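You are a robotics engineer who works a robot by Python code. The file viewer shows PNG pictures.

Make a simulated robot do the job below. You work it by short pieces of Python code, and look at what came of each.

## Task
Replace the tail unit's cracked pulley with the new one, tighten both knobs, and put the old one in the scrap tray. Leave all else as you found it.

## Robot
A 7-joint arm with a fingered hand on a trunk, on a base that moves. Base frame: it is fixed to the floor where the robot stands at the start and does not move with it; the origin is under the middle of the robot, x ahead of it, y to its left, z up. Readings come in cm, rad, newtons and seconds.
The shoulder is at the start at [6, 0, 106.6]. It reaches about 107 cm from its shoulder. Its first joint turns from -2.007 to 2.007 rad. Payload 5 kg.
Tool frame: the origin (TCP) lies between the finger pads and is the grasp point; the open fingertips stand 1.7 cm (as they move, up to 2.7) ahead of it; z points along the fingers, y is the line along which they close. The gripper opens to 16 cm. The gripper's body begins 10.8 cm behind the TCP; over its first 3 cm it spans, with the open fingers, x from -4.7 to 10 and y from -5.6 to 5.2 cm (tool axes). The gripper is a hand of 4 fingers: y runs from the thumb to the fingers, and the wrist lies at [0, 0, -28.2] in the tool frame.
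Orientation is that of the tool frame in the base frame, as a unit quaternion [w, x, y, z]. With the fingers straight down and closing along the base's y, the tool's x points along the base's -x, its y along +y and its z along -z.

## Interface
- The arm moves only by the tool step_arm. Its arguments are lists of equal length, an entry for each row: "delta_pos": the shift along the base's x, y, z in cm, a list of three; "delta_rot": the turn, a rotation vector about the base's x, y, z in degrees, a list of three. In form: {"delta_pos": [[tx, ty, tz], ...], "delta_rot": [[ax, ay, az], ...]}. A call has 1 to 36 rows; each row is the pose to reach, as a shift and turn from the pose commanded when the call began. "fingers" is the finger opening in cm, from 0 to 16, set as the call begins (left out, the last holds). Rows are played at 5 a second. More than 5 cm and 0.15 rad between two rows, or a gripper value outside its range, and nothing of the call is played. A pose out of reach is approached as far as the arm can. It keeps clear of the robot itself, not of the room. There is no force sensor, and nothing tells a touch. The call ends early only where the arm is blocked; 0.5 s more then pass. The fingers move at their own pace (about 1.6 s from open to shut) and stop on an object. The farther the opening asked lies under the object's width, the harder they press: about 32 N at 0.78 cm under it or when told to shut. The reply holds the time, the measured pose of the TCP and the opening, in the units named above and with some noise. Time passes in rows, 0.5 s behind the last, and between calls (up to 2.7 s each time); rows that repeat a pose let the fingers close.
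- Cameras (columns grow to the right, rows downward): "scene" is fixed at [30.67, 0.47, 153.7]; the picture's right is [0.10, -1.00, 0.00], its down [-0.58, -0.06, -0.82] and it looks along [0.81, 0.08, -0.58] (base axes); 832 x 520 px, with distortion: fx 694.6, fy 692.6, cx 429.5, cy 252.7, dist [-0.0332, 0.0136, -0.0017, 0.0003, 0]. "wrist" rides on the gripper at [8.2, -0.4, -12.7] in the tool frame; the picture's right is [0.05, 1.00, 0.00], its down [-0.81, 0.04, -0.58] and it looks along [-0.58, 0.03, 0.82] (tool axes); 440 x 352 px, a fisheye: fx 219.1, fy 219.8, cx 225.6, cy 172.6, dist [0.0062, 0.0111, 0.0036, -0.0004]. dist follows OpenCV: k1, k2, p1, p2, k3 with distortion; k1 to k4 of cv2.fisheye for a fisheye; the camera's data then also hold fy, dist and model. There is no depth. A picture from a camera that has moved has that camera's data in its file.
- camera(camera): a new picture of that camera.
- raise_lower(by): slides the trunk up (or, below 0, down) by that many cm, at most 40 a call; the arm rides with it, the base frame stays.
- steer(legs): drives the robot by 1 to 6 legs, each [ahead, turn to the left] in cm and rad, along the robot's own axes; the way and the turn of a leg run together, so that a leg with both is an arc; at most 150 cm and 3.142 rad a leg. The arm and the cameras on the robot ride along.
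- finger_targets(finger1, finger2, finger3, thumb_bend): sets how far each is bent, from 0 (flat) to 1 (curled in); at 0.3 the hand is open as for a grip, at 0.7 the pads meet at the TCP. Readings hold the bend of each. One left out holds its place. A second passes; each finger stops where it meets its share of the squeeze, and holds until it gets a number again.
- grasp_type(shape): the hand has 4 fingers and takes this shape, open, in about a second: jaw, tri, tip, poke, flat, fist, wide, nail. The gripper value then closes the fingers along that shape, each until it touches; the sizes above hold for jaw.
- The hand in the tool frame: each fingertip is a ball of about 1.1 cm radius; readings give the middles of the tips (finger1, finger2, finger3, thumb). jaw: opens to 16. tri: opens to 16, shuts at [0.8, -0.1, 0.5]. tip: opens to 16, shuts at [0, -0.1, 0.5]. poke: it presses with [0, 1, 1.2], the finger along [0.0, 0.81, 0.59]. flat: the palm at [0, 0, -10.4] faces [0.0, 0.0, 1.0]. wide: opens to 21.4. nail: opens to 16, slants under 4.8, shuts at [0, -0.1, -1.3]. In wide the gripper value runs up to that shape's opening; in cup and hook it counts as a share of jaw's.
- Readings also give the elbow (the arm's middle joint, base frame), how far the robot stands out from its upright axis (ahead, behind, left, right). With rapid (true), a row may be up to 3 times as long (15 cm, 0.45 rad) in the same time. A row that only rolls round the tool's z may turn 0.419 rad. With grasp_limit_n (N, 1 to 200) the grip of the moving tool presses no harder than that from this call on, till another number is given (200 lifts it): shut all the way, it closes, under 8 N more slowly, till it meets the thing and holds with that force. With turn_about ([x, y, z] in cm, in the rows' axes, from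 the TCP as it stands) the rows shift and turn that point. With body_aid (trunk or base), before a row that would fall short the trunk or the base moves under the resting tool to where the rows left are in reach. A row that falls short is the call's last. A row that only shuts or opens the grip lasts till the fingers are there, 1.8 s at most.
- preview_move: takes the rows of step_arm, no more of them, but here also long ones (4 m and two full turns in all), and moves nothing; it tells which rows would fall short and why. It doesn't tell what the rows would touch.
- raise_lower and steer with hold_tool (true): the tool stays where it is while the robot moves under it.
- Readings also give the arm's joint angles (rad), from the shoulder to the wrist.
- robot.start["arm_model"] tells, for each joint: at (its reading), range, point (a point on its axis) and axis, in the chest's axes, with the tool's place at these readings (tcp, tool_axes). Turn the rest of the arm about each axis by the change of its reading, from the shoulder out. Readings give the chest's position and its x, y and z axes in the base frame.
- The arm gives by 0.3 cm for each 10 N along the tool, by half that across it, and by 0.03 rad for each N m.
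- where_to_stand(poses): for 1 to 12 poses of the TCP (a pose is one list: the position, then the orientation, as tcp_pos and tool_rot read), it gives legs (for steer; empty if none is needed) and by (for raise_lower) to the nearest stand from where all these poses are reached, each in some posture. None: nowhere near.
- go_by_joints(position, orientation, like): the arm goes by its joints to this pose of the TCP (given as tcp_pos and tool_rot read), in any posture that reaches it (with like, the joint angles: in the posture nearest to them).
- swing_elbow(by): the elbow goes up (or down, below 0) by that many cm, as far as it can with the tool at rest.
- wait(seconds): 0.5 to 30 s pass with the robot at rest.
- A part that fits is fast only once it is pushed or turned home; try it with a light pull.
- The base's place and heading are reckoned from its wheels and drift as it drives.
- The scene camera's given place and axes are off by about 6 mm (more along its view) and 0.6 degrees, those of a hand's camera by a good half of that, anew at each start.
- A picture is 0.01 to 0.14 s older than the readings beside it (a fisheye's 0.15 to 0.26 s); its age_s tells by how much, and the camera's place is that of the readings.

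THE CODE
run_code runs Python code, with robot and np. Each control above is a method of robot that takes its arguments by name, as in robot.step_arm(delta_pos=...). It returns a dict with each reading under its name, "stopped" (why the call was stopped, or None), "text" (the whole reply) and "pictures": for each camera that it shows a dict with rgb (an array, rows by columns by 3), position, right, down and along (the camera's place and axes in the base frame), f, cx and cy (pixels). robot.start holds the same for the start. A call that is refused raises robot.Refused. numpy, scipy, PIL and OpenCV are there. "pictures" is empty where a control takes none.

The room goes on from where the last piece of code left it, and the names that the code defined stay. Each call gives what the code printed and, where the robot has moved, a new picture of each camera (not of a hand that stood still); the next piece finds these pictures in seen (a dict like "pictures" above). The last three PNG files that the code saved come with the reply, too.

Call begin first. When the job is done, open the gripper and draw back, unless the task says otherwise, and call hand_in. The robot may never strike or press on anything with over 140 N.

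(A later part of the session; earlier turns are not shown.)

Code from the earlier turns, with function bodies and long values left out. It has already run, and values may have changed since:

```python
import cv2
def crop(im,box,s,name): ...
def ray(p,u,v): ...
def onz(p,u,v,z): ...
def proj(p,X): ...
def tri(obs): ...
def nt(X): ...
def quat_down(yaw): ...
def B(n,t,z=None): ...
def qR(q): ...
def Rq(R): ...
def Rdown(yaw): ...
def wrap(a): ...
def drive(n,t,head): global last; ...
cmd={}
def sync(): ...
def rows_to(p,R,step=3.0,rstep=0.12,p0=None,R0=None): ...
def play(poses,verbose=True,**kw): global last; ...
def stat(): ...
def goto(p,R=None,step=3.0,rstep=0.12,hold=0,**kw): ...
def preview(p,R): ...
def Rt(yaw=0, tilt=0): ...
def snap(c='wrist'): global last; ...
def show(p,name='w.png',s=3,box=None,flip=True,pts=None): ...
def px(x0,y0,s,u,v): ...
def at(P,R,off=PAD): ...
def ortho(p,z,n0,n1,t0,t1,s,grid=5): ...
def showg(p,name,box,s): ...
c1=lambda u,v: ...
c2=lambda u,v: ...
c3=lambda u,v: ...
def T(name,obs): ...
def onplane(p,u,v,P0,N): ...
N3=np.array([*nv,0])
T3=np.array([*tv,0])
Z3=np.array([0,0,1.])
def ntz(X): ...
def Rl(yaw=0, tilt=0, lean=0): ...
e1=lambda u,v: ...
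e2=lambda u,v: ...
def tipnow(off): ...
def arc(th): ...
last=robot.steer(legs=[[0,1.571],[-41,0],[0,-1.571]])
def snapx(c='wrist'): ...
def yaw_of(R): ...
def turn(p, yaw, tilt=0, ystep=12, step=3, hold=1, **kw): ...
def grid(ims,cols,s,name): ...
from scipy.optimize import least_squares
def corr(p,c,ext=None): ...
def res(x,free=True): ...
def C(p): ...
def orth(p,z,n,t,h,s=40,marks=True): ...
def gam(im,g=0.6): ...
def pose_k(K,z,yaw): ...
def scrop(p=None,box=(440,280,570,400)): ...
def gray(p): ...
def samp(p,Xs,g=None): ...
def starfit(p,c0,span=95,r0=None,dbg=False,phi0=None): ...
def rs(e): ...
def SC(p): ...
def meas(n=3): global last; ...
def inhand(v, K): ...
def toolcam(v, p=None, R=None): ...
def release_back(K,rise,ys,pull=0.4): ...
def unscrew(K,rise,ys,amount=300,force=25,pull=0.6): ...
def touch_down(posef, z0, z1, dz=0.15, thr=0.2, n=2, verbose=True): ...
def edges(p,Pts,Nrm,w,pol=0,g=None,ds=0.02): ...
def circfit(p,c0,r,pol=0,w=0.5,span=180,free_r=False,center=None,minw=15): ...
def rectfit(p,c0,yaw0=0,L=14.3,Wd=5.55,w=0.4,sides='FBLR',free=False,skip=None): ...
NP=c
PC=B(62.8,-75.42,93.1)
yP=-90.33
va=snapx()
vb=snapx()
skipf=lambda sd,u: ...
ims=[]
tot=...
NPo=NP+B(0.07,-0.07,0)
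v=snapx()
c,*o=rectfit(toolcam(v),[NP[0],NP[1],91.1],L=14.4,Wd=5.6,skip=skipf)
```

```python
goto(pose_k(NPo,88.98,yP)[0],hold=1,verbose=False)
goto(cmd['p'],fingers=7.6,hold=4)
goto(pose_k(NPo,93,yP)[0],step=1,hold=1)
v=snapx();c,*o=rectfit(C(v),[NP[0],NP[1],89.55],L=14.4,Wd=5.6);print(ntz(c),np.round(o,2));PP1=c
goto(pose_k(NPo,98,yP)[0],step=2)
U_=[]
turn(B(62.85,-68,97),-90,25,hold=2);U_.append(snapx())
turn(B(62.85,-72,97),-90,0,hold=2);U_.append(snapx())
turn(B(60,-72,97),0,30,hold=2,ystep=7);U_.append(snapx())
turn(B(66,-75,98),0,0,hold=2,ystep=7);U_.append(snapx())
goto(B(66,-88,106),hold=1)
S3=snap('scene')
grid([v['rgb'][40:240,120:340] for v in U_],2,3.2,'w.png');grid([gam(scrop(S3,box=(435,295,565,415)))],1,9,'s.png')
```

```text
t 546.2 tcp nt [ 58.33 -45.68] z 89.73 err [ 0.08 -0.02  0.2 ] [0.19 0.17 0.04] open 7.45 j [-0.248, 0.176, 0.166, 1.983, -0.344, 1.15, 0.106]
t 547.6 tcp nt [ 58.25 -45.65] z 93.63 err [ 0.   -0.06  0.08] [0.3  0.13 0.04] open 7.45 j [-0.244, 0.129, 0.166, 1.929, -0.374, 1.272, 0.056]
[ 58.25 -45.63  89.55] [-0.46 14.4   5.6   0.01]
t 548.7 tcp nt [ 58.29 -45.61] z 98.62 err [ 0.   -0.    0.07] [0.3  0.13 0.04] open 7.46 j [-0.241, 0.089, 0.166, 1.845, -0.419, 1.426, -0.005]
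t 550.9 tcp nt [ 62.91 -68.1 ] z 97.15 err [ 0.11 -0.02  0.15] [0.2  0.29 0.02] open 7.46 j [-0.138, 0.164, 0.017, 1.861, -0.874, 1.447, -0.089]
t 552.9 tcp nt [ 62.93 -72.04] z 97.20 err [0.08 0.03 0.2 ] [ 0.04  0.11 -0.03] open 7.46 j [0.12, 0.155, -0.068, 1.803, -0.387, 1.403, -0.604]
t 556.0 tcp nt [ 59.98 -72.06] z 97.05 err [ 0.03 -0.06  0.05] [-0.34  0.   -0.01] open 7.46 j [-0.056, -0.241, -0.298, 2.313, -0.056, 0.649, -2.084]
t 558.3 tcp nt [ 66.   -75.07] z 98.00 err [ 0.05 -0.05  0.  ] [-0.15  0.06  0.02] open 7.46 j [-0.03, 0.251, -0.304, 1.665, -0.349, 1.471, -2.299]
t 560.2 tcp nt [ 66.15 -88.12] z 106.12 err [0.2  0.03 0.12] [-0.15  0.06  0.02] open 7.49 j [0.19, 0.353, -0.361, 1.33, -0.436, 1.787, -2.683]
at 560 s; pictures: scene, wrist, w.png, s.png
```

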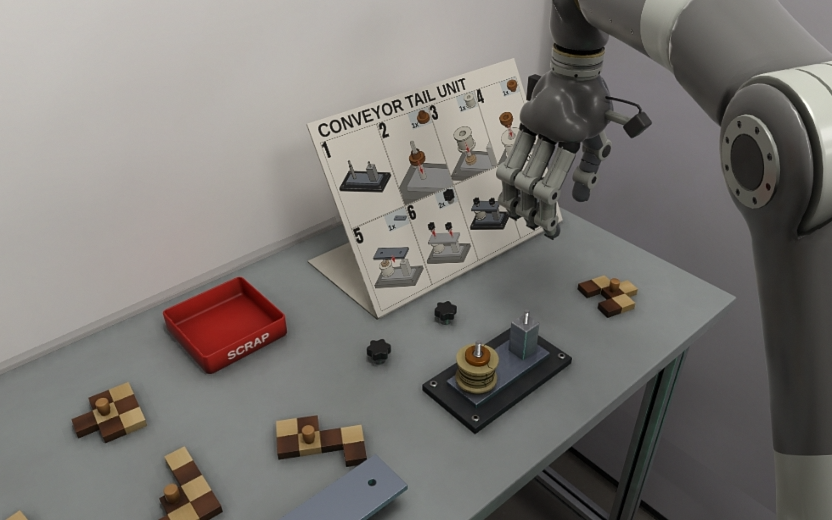

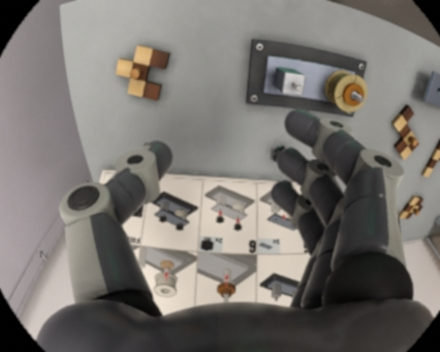

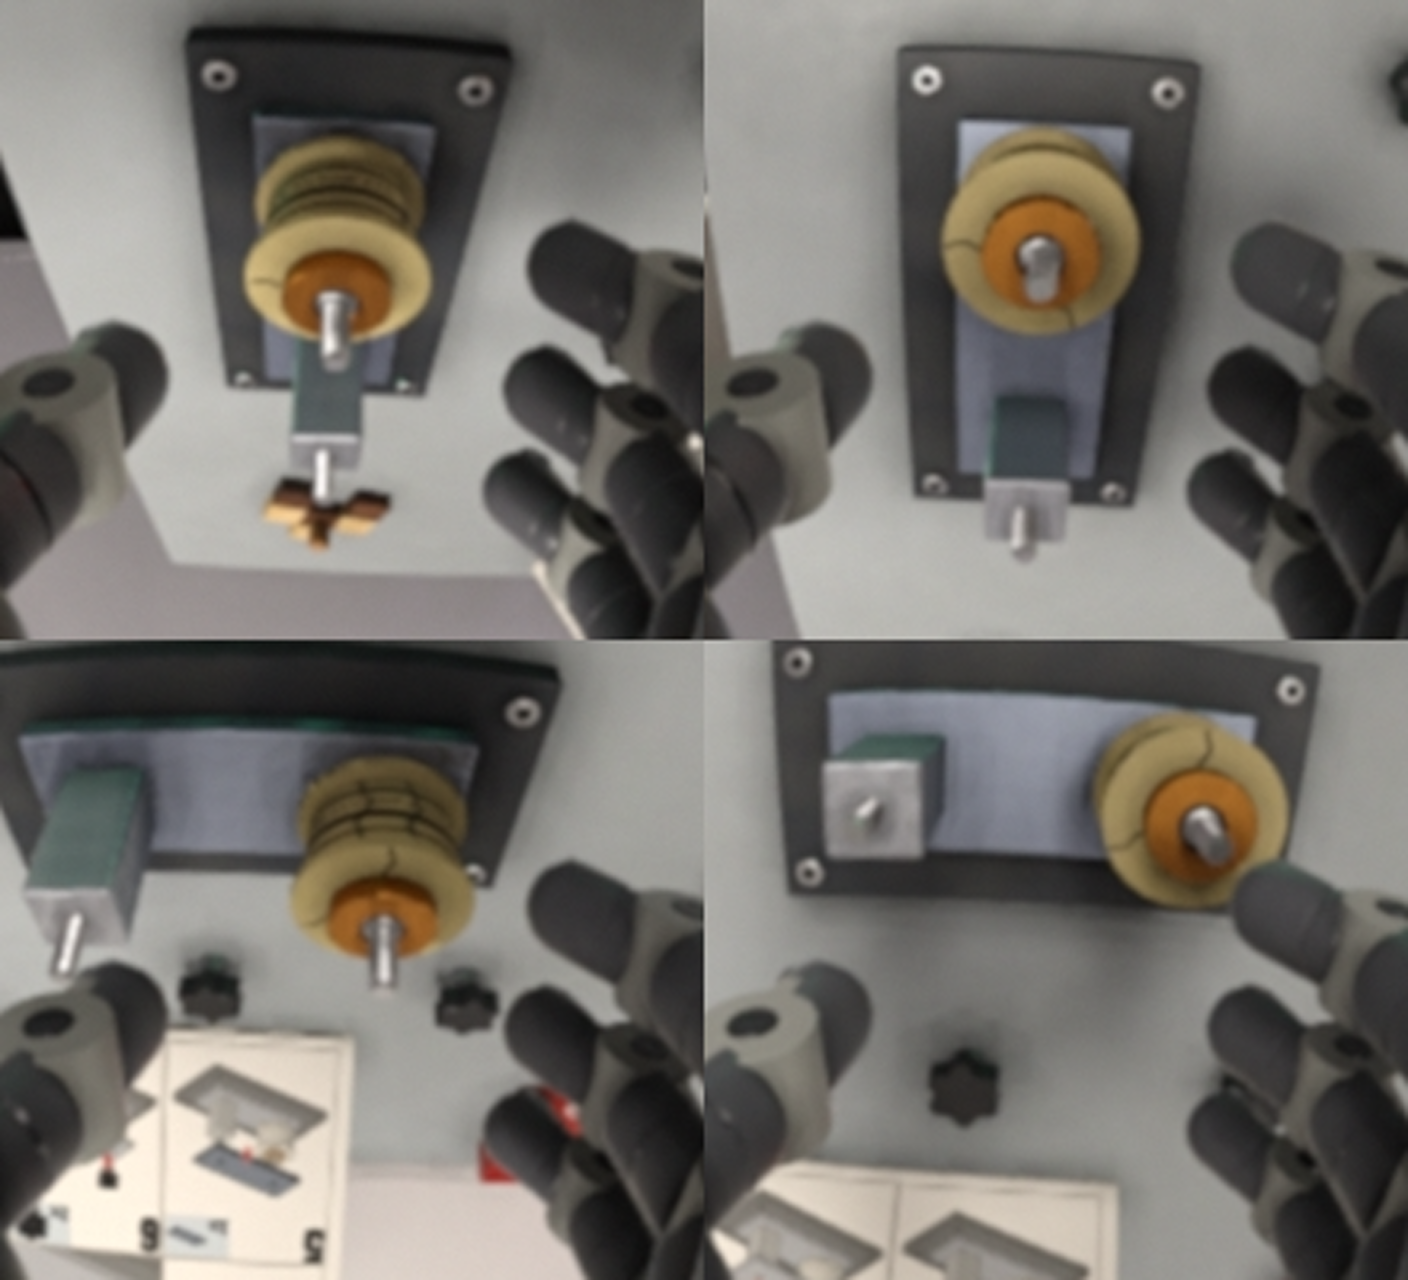

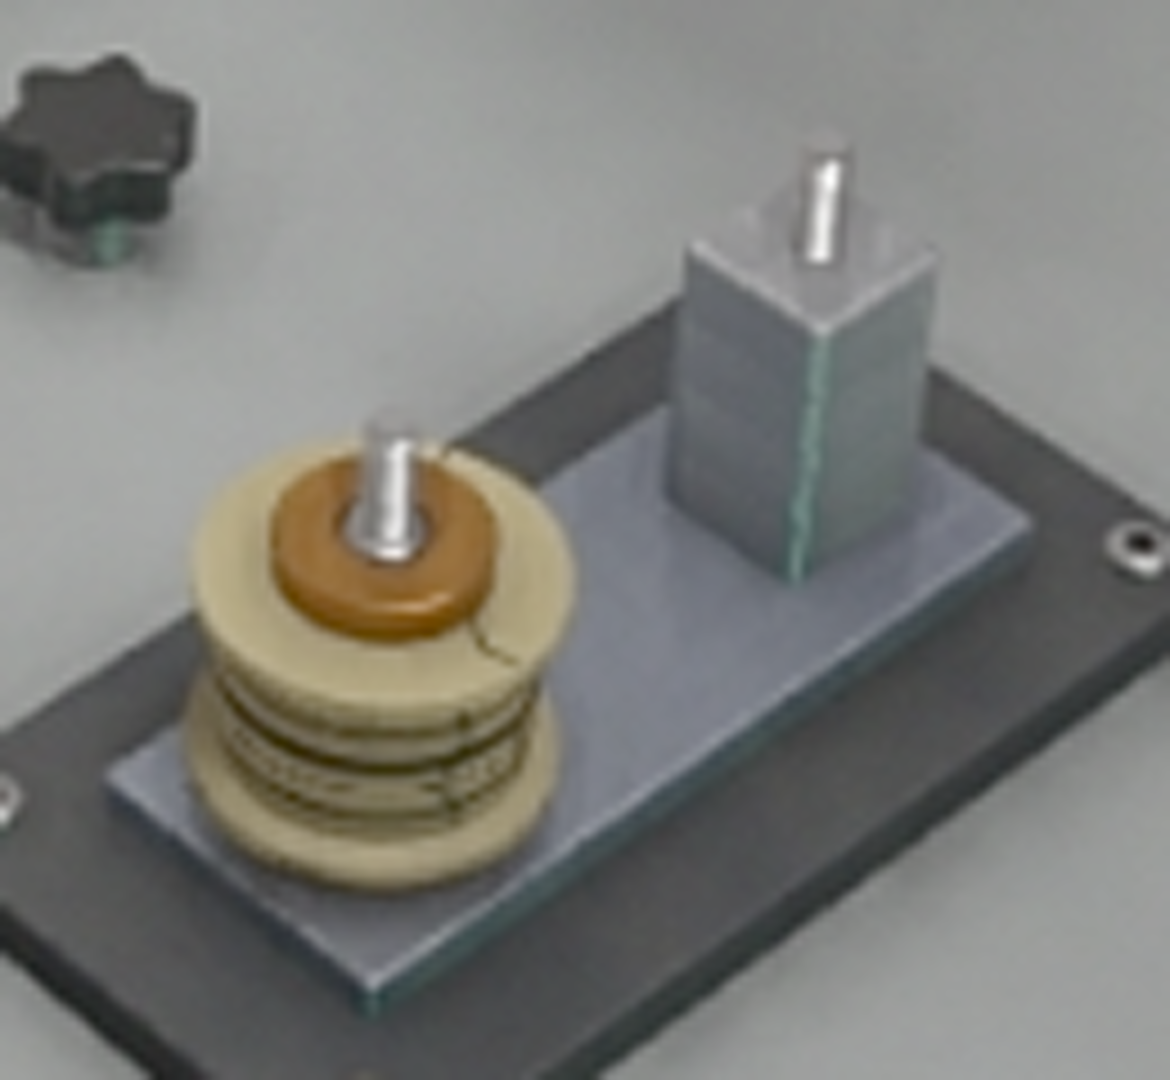

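```python
def redness(p):
    im=p['rgb'].astype(float);return (im[...,0]-im[...,1])/(im.sum(2)/3+10)*255
def circfit(p,c0,r,pol=0,w=0.5,span=180,free_r=False,center=None,minw=15,g=None):
    c=np.array(c0,float)
    for it in range(3):
        d=c-p['position'];a0=np.arctan2(d@T3,d@N3)+np.radians(center or 0)
        ang=a0+np.radians(np.arange(-span,span,4.));U=np.cos(ang)[:,None]*N3+np.sin(ang)[:,None]*T3
        o,wt,ok=edges(p,c+U*r,U,w if it==0 else min(w,0.3),pol,g);ok&=wt>minw
        A=np.stack([np.cos(ang),np.sin(ang),np.ones(len(ang))],1)[ok]
        s=least_squares(lambda x:np.r_[A@x-o[ok],x[2]*(0.01 if free_r else 30)],np.zeros(3),loss='cauchy',f_scale=0.04)
        c=c+s.x[0]*N3+s.x[1]*T3
        if free_r: r+=s.x[2]
    return c,r,np.median(abs(s.fun)),ok.mean()
SH=B(62.85,-70.92,0)
def vplane(p,P0,h=3.5,z0=86,z1=96,s=70):
    # picture resampled on the upright plane through P0 that faces the camera
    d=P0-p['position'];d[2]=0;d/=np.linalg.norm(d);r=np.cross(d,Z3)
    us=np.arange(-h,h,1/s);zs=np.arange(z1,z0,-1/s);Zg,Ug=np.meshgrid(zs,us,indexing='ij')
    Xw=np.array([P0[0],P0[1],0])+Ug[...,None]*r+Zg[...,None]*Z3
    uv=proj(p,Xw.reshape(-1,3)).reshape(Zg.shape+(2,)).astype(np.float32)
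    im=gam(cv2.remap(p['rgb'],uv[...,0],uv[...,1],cv2.INTER_CUBIC),0.75).copy()
    for z in np.arange(np.ceil(z0),z1):
        y=int(round((z1-z)*s));cv2.putText(im,'%g'%z,(2,y+4),0,0.45,(255,255,0),1)
        for u in np.arange(-3,3.1,1): cv2.circle(im,(int((u+h)*s),y),1,(255,0,0),-1)
    return im
grid([vplane(SC(S3),SH.copy()),vplane(C(U_[0]),SH.copy()),vplane(C(U_[2]),SH.copy())],3,1,'vp.png')
for v in [C(u) for u in U_]+[SC(S3)]:
    c,*o=circfit(v,SH+[0,0,92.25],1.52,pol=-1,span=85,g=redness(v),free_r=True,w=0.4);print('bush',ntz(c),np.round(o,2),end='  ')
    c,*o=circfit(v,SH+[0,0,91.55],2.68,span=100,free_r=True,w=0.4);print('pulley',ntz(c),np.round(o,2))
```

```text
bush [ 62.76 -70.95  92.25] [1.5  0.02 0.93]  pulley [ 62.77 -70.98  91.55] [2.74 0.02 1.  ]
bush [ 62.84 -70.89  92.25] [1.61 0.02 1.  ]  pulley [ 62.83 -70.89  91.55] [2.74 0.01 1.  ]
bush [ 62.67 -70.96  92.25] [1.54 0.02 0.91]  pulley [ 62.57 -70.95  91.55] [2.68 0.03 1.  ]
bush [ 62.8  -70.98  92.25] [1.61 0.   1.  ]  pulley [ 62.8  -70.96  91.55] [2.74 0.02 1.  ]
bush [ 62.81 -70.81  92.25] [1.57 0.02 0.88]  pulley [ 62.78 -70.8   91.55] [2.7  0.01 0.98]
at 560 s; pictures: vp.png
```

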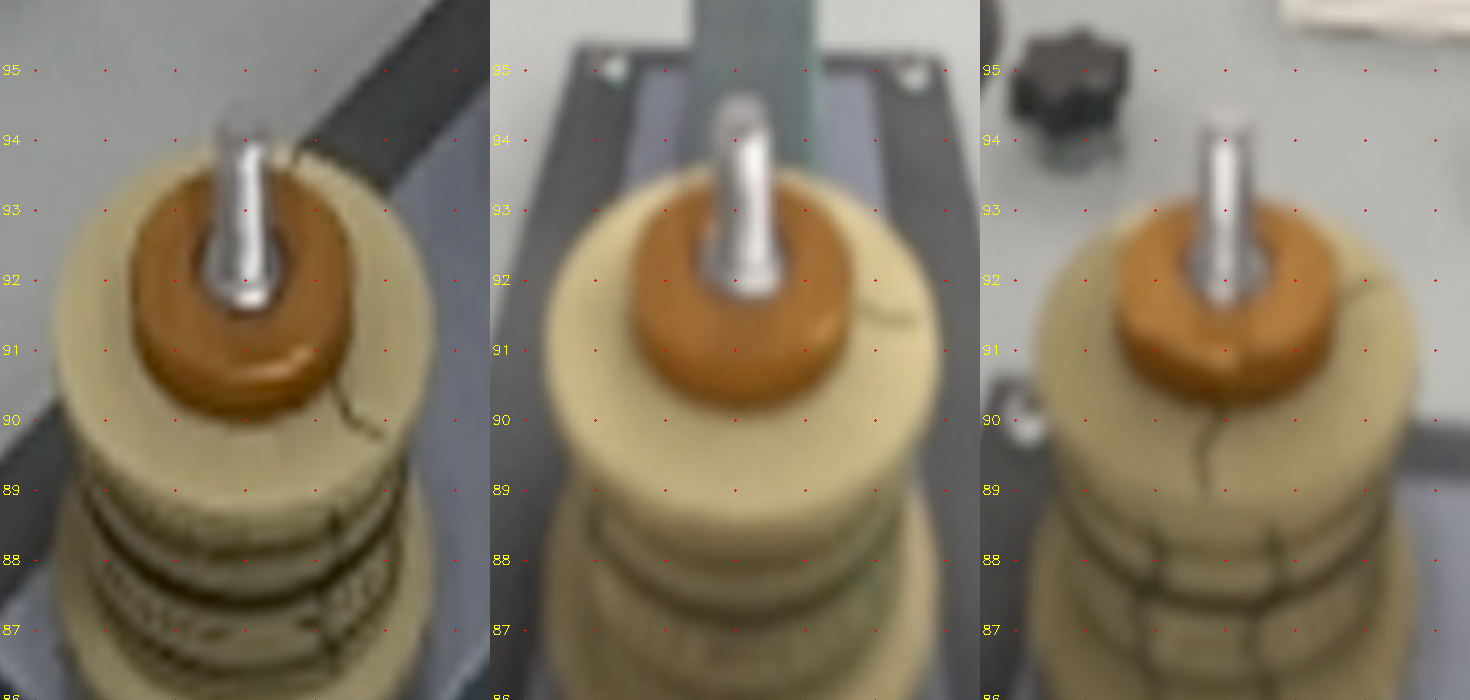

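```python
SH=B(62.82,-70.92,0)
turn(B(62.82,-70.92,101),-90,ystep=7,hold=0)
last=robot.grasp_type(shape='nail')
goto(cmd['p'],fingers=4.2,hold=10);print(last['fingertips'],last['opening'])
NOFF=np.array([0,-0.1,0])
def pose_n(K,z,yaw=-90): return at([K[0],K[1],z],Rt(yaw,0),NOFF)
goto(pose_n(SH,93),step=1,hold=2);print(last['fingertips'],last['opening'])
v=snapx();q=toolcam(v);c,*o=circfit(q,SH+[0,0,92.2],1.6,pol=-1,span=60,g=redness(v),w=0.4);print('bush',ntz(c),np.round(o,2))
show(v,'w.png',6,(150,90,310,220));grid([gam(scrop(box=(435,290,565,410)))],1,8,'s.png')
```

```text
t 563.4 tcp nt [ 62.82 -71.01] z 101.02 err [ 0.07 -0.06  0.02] [ 0.11 -0.04  0.07] open 7.49 j [-0.222, 0.131, -0.419, 1.742, -0.386, 1.52, -0.667]
t 568.8 tcp nt [ 62.85 -70.89] z 101.19 err [0.   0.05 0.19] [ 0.11 -0.04  0.07] open 4.08 j [-0.223, 0.131, -0.419, 1.74, -0.387, 1.522, -0.665]
[[2.98, 12.2, -1.24], [-0.02, 3.08, -1.19], [-3.02, 12.18, -1.29], [-0.03, -3.39, -1.38]] 4.08
t 571.1 tcp nt [ 62.98 -70.82] z 93.15 err [-0.03  0.11  0.15] [ 0.11 -0.04  0.07] open 4.08 j [-0.271, 0.202, -0.482, 1.873, -0.251, 1.283, -0.621]
[[2.98, 12.2, -1.24], [-0.02, 3.08, -1.19], [-3.02, 12.18, -1.29], [-0.03, -3.39, -1.38]] 4.08
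bush [ 62.73 -70.79  92.2 ] [1.6  0.02 0.87]
at 571 s; pictures: scene, wrist, w.png, s.png
```

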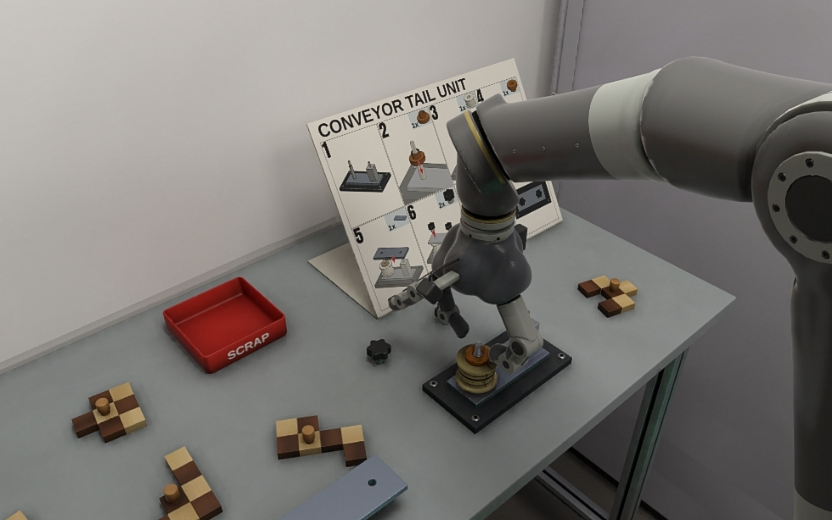

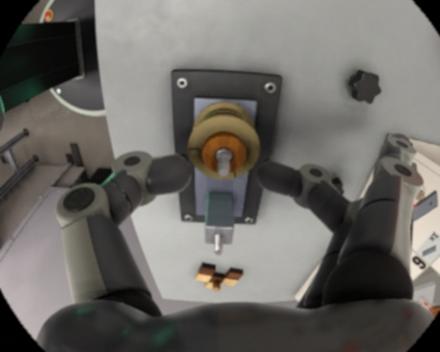

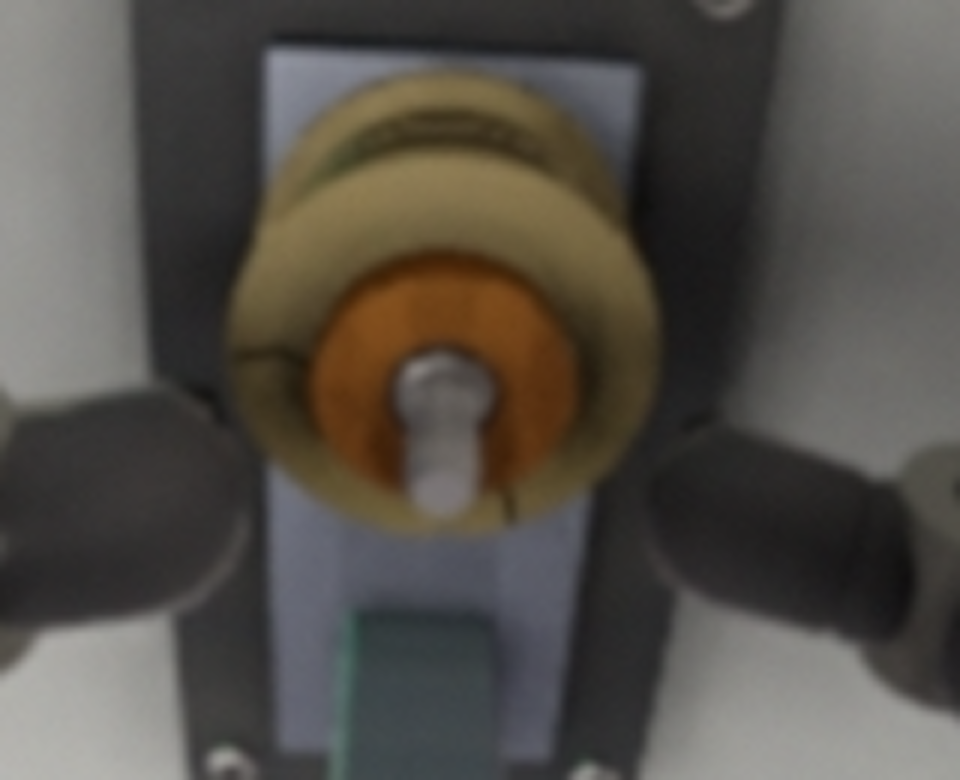

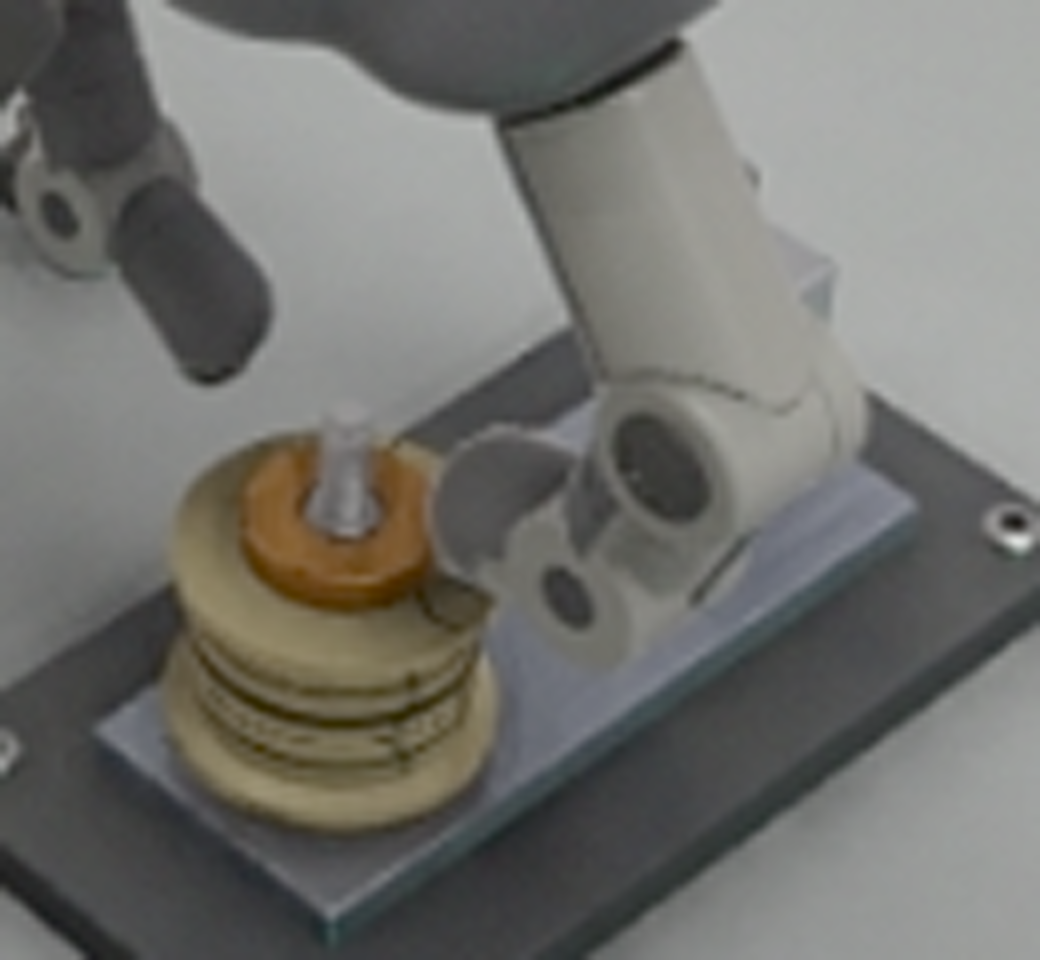

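```python
SHc=B(62.76,-70.88,0)
goto(pose_n(SHc,92.6),fingers=3.7,hold=4,step=0.5);print(last['fingertips'])
zc=touch_down(lambda z:pose_n(SHc,z),92.0,90.8,dz=0.12,thr=0.17);print(last['fingertips'])
v=snapx();show(v,'w.png',6,(150,90,310,220));grid([gam(scrop(box=(435,290,565,410)))],1,8,'s.png')
```

```text
t 572.4 tcp nt [ 62.89 -71.06] z 92.58 err [ 0.15 -0.1  -0.02] [ 0.11 -0.04  0.07] open 3.59 j [-0.269, 0.204, -0.48, 1.881, -0.244, 1.271, -0.621]
[[3.0, 12.47, -1.52], [-0.08, 2.84, -1.03], [-3.02, 12.18, -1.29], [0.0, -3.13, -1.44]]
contact: cmd 90.92 stop 91.09 e0 0.14 [ 0.05 -0.07  0.31] [(91.88, np.float64(-0.02)), (91.76, np.float64(0.04)), (91.64, np.float64(-0.02)), (91.52, np.float64(0.01)), (91.4, np.float64(-0.15)), (91.28, np.float64(-0.05)), (91.16, np.float64(0.02)), (91.04, np.float64(0.02)), (90.92, np.float64(0.17))]
[[3.0, 12.47, -1.52], [0.08, 2.94, -1.17], [-3.05, 12.27, -1.3], [0.0, -3.13, -1.44]]
at 584 s; pictures: scene, wrist, w.png, s.png
```

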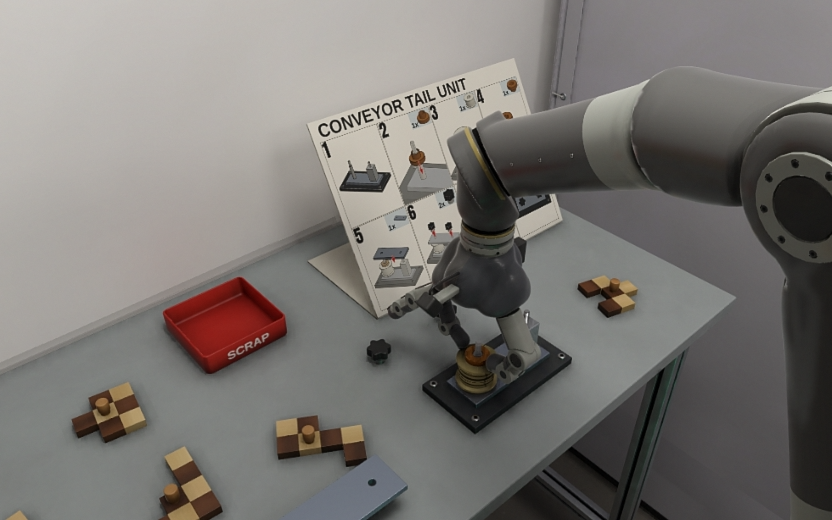

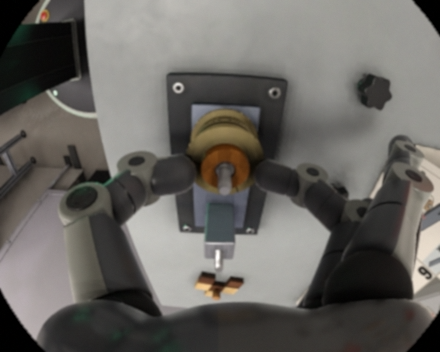

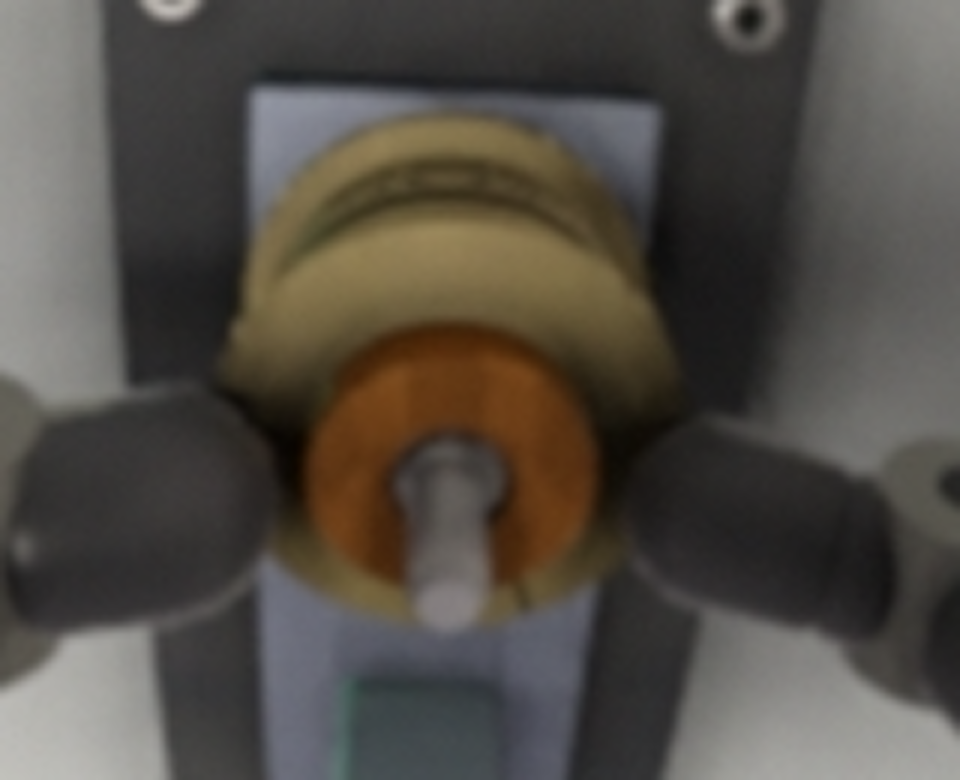

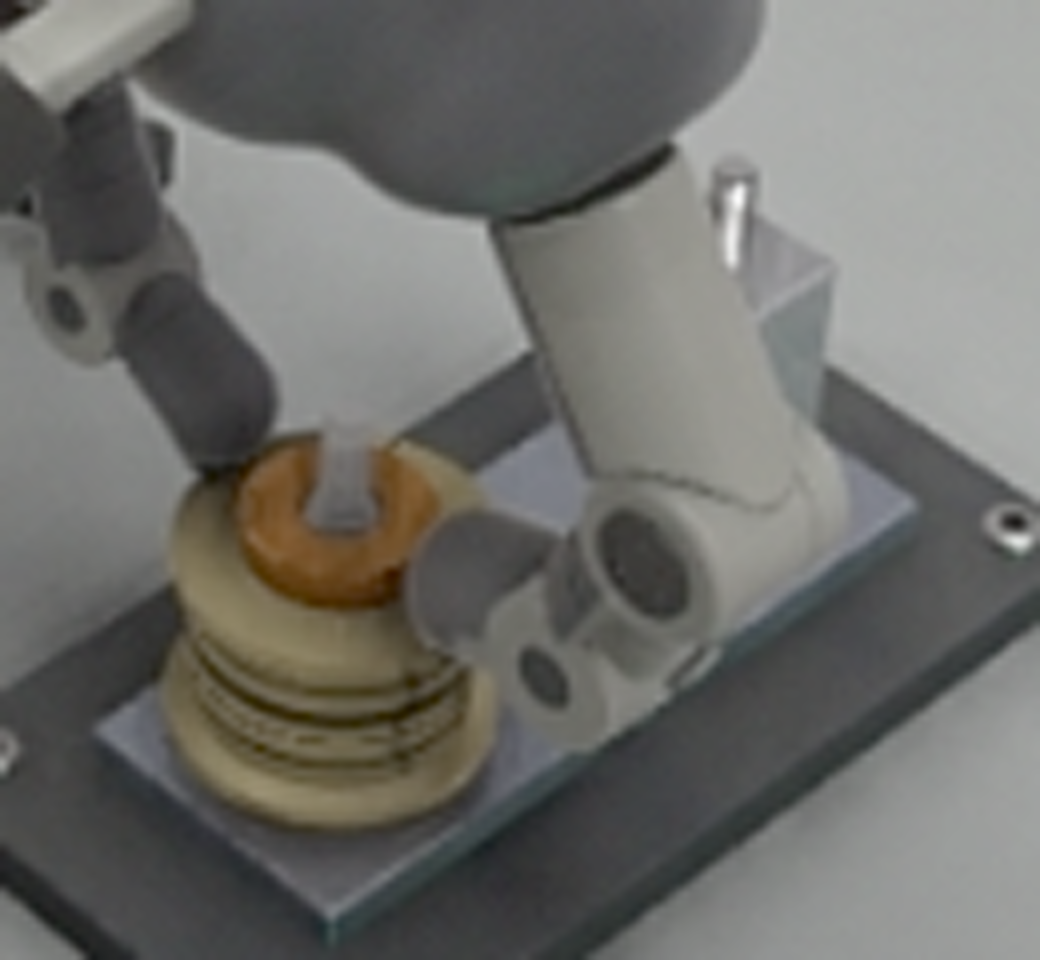

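```python
goto(pose_n(SHc,91.02),verbose=False)
goto(cmd['p'],fingers=0,grasp_limit_n=5,hold=8);print(last['fingertips'],meas())
def bushfit(z):
    v=snapx();c,*o=circfit(toolcam(v),np.array([cmd['p'][0],cmd['p'][1],z]),1.6,pol=-1,span=180,g=redness(v),w=0.4);print('bush',ntz(c),np.round(o,2));return v
v0=bushfit(92.2)
goto(cmd['p']+[0,0,1.2],step=0.4,hold=1);print(last['fingertips'])
v1=bushfit(93.4)
last=robot.wait(seconds=5);print(last['fingertips'])
v2=bushfit(93.4)
grid([v['rgb'][110:220,170:290] for v in (v0,v1,v2)],3,4,'w.png');grid([gam(scrop(box=(435,290,565,410)))],1,8,'s.png')
```

```text
t 586.4 tcp nt [ 62.87 -70.94] z 91.18 err [ 0.05 -0.04  0.16] [ 0.21 -0.09 -0.03] open 2.73 j [-0.264, 0.22, -0.476, 1.902, -0.22, 1.225, -0.613]
[[3.02, 10.14, 0.17], [0.05, 2.34, -1.24], [-2.99, 10.63, -0.05], [0.05, -2.7, -1.49]] [ 0.01 -0.06  0.16]
bush [ 62.68 -70.49  92.2 ] [1.6  0.06 0.96]
t 588.5 tcp nt [ 62.9  -70.98] z 92.31 err [ 0.1  -0.04  0.09] [ 0.21 -0.09 -0.03] open 2.35 j [-0.265, 0.209, -0.476, 1.887, -0.239, 1.258, -0.616]
[[3.02, 10.14, 0.17], [0.05, 2.13, -1.2], [-2.99, 10.63, -0.05], [0.03, -2.53, -1.35]]
bush [ 62.71 -70.18  93.4 ] [1.6  0.03 0.99]
[[3.02, 10.14, 0.17], [-0.06, 2.19, -1.06], [-2.99, 10.63, -0.05], [0.04, -2.51, -1.49]]
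bush [ 62.67 -70.22  93.4 ] [1.6  0.06 0.98]
at 594 s; pictures: scene, wrist, w.png, s.png
```

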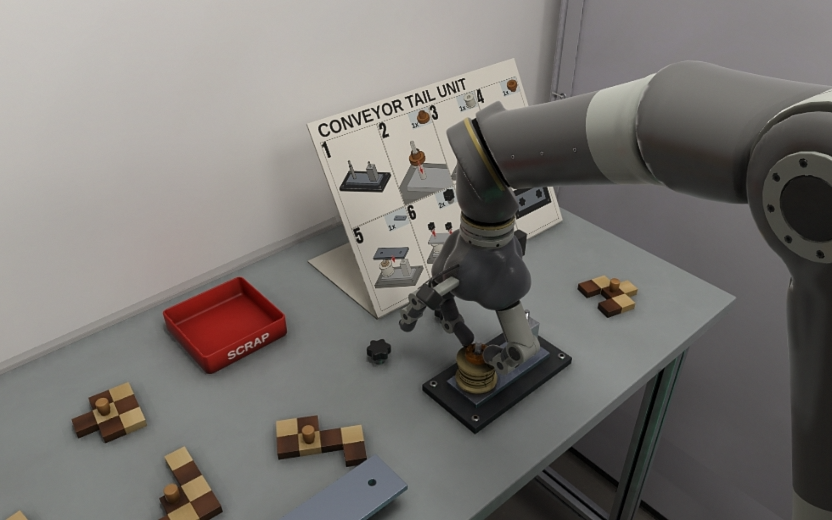

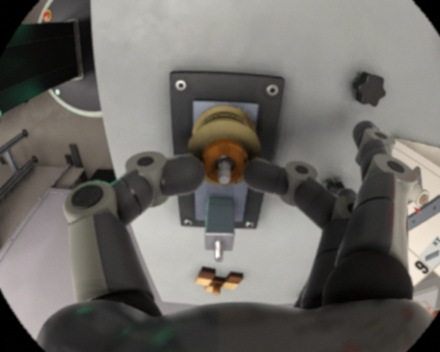

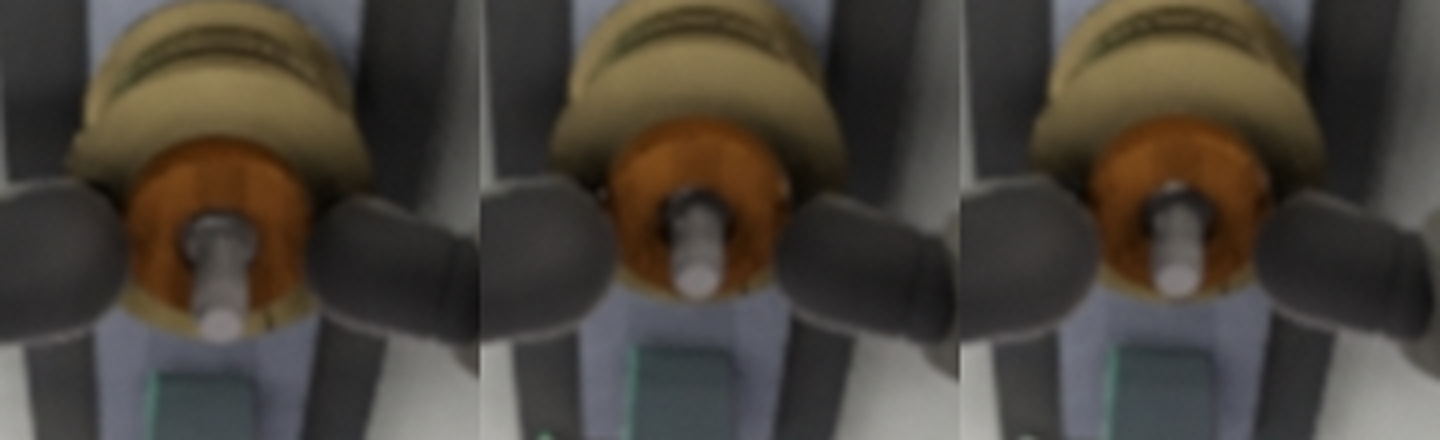

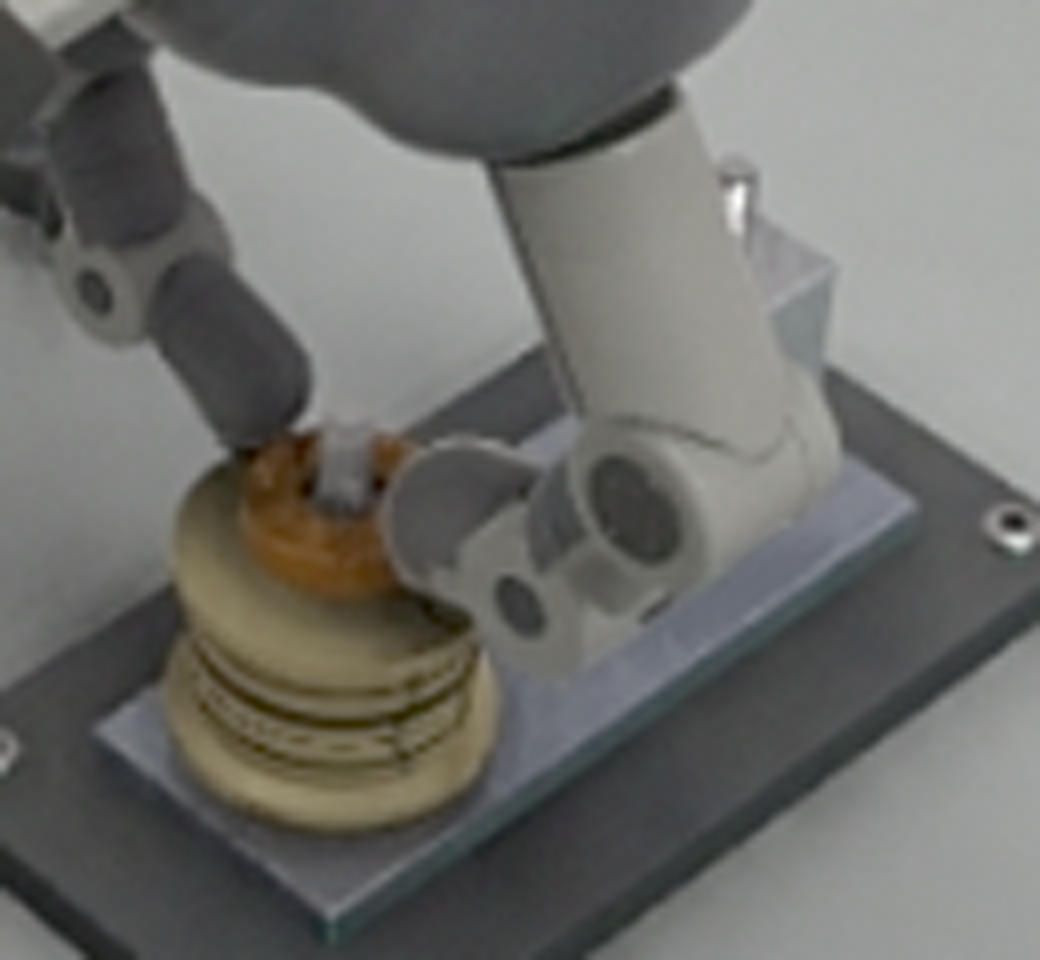

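```python
def bushfit(z,pr=True):
    v=snapx();c,*o=circfit(toolcam(v),np.array([cmd['p'][0],cmd['p'][1],z]),1.6,pol=-1,span=65,g=redness(v),w=0.5)
    loc=cmd['R'].inv().apply(c-cmd['p'])
    if pr: print('bush',ntz(c),'tool',loc,np.round(o,2))
    v['loc']=loc
    return v
ims=[];ss=[]
for k in range(2):
    goto(cmd['p']+[0,0,0.8],step=0.3,hold=1);print(last['fingertips'][1::2])
    v=bushfit(cmd['p'][2]+0.6);ims.append(v['rgb'][110:220,170:290]);ss.append(gam(scrop(box=(450,305,520,385))))
grid(ims,2,5,'w.png');grid(ss,2,10,'s.png')
```

```text
t 594.4 tcp nt [ 62.86 -71.06] z 93.17 err [ 0.13 -0.13  0.15] [ 0.17 -0.19 -0.03] open 2.16 j [-0.265, 0.199, -0.476, 1.876, -0.253, 1.281, -0.62]
[[-0.06, 2.19, -1.06], [0.04, -2.51, -1.49]]
bush [ 62.7  -70.49  93.62] tool [ 0.39 -0.16 -0.6 ] [1.6  0.02 1.  ]
t 595.4 tcp nt [ 63.01 -70.89] z 93.95 err [0.11 0.1  0.13] [ 0.21 -0.09 -0.03] open 2.16 j [-0.267, 0.192, -0.476, 1.862, -0.265, 1.306, -0.625]
[[-0.06, 2.19, -1.06], [0.04, -2.51, -1.49]]
bush [ 62.7  -70.52  94.42] tool [ 0.36 -0.16 -0.6 ] [1.6  0.02 1.  ]
at 595 s; pictures: scene, wrist, w.png, s.png
```

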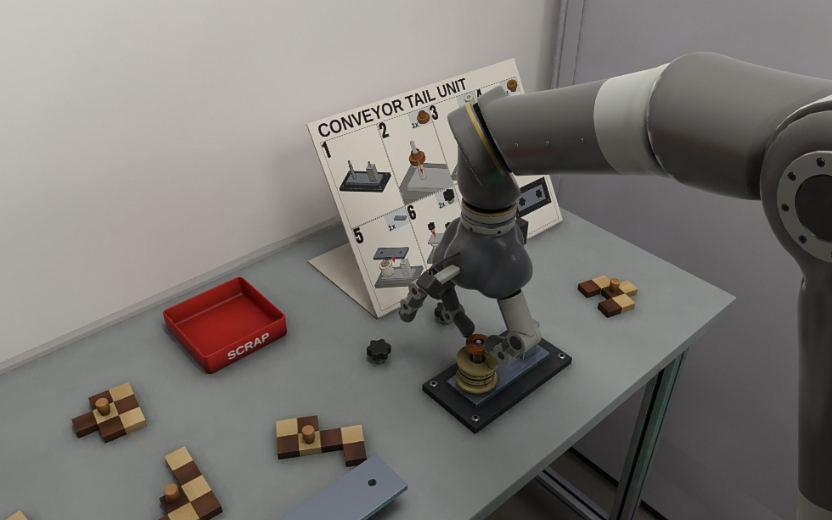

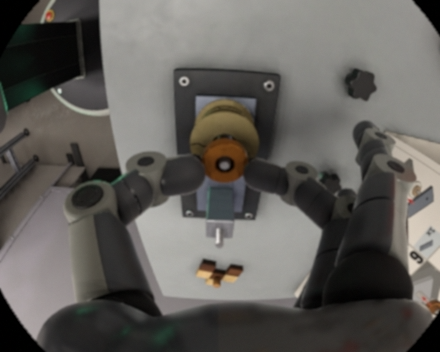

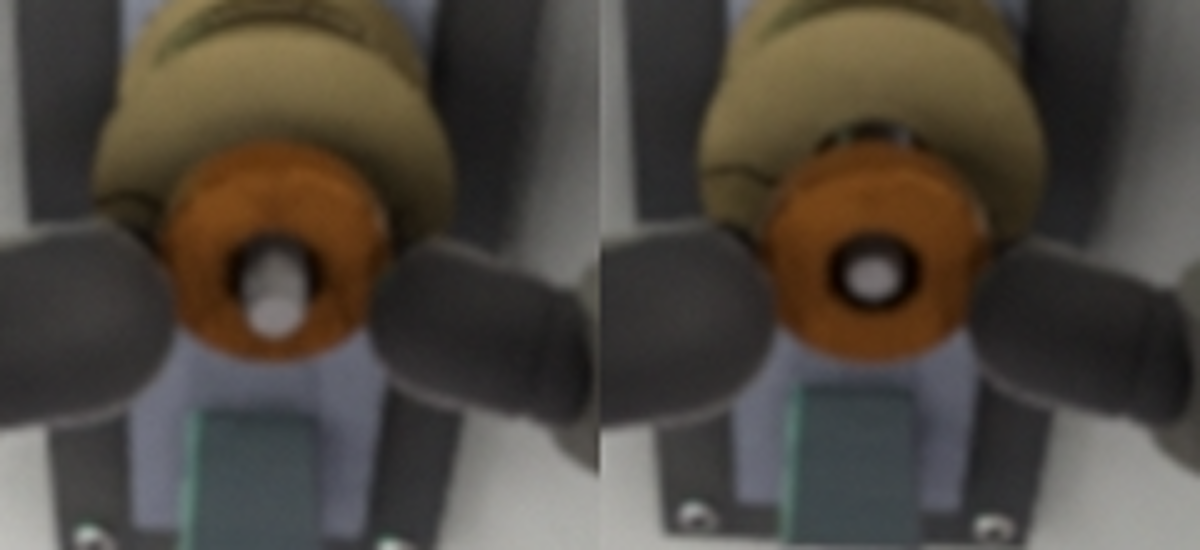

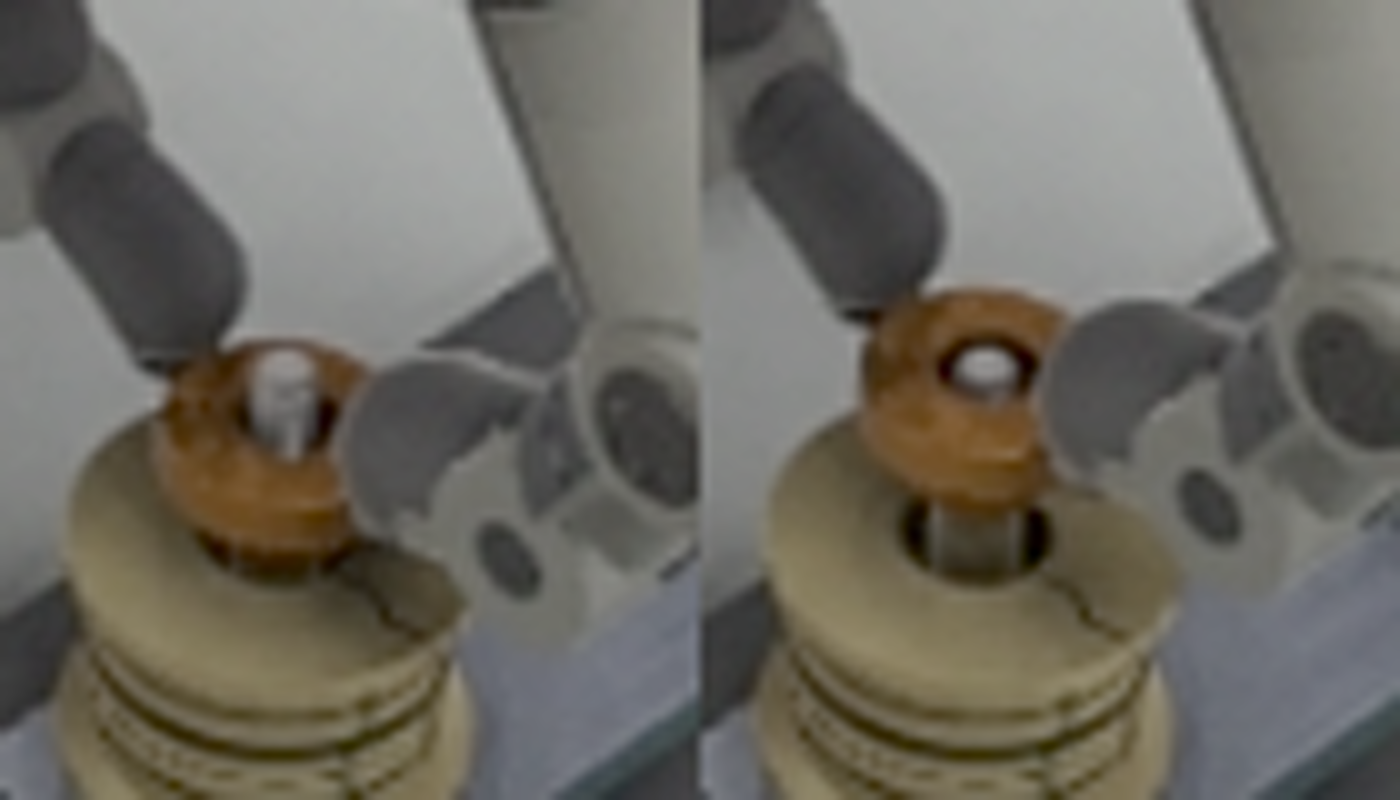

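```python
goto(pose_n(SHc,92.1),step=0.25,hold=1);print(meas())
goto(cmd['p'],fingers=3.7,hold=6);print(last['fingertips'][1::2])
goto(pose_n(SHc,91.5),step=0.3,hold=1,verbose=False);print(meas())
v=bushfit(92.2)
goto(pose_n(SHc,91.05),step=0.2,hold=1,verbose=False);print(meas())
v=bushfit(92.2)
v=snapx();c,*o=circfit(toolcam(v),SH+[0,0,92.25],0.62,pol=1,span=180,g=redness(v),w=0.4);print(ntz(c),o)
grid([v['rgb'][110:220,170:290]],1,6,'w.png');grid([gam(scrop(box=(450,305,520,385)))],1,10,'s.png')
```

```text
t 597.1 tcp nt [ 62.8  -70.92] z 92.12 err [-0.01 -0.07  0.02] [ 0.15  0.06 -0.03] open 2.17 j [-0.26, 0.211, -0.473, 1.887, -0.237, 1.255, -0.616]
[-0.05 -0.04  0.02]
t 600.4 tcp nt [ 62.83 -70.92] z 92.11 err [ 0.   -0.05  0.01] [ 0.15  0.06 -0.03] open 3.63 j [-0.26, 0.211, -0.473, 1.887, -0.237, 1.255, -0.616]
[[0.0, 2.94, -1.23], [-0.07, -3.17, -1.33]]
[ 0.04 -0.08  0.16]
bush [ 62.64 -70.74  92.2 ] tool [ 0.14 -0.22 -0.7 ] [1.6  0.02 0.91]
[0.   0.01 0.24]
bush [ 62.73 -70.68  92.2 ] tool [ 0.2  -0.13 -1.15] [1.6  0.02 1.  ]
[ 62.73 -70.78  92.25] [0.62, np.float64(0.018720941325913162), np.float64(0.9666666666666667)]
at 605 s; pictures: scene, wrist, w.png, s.png
```

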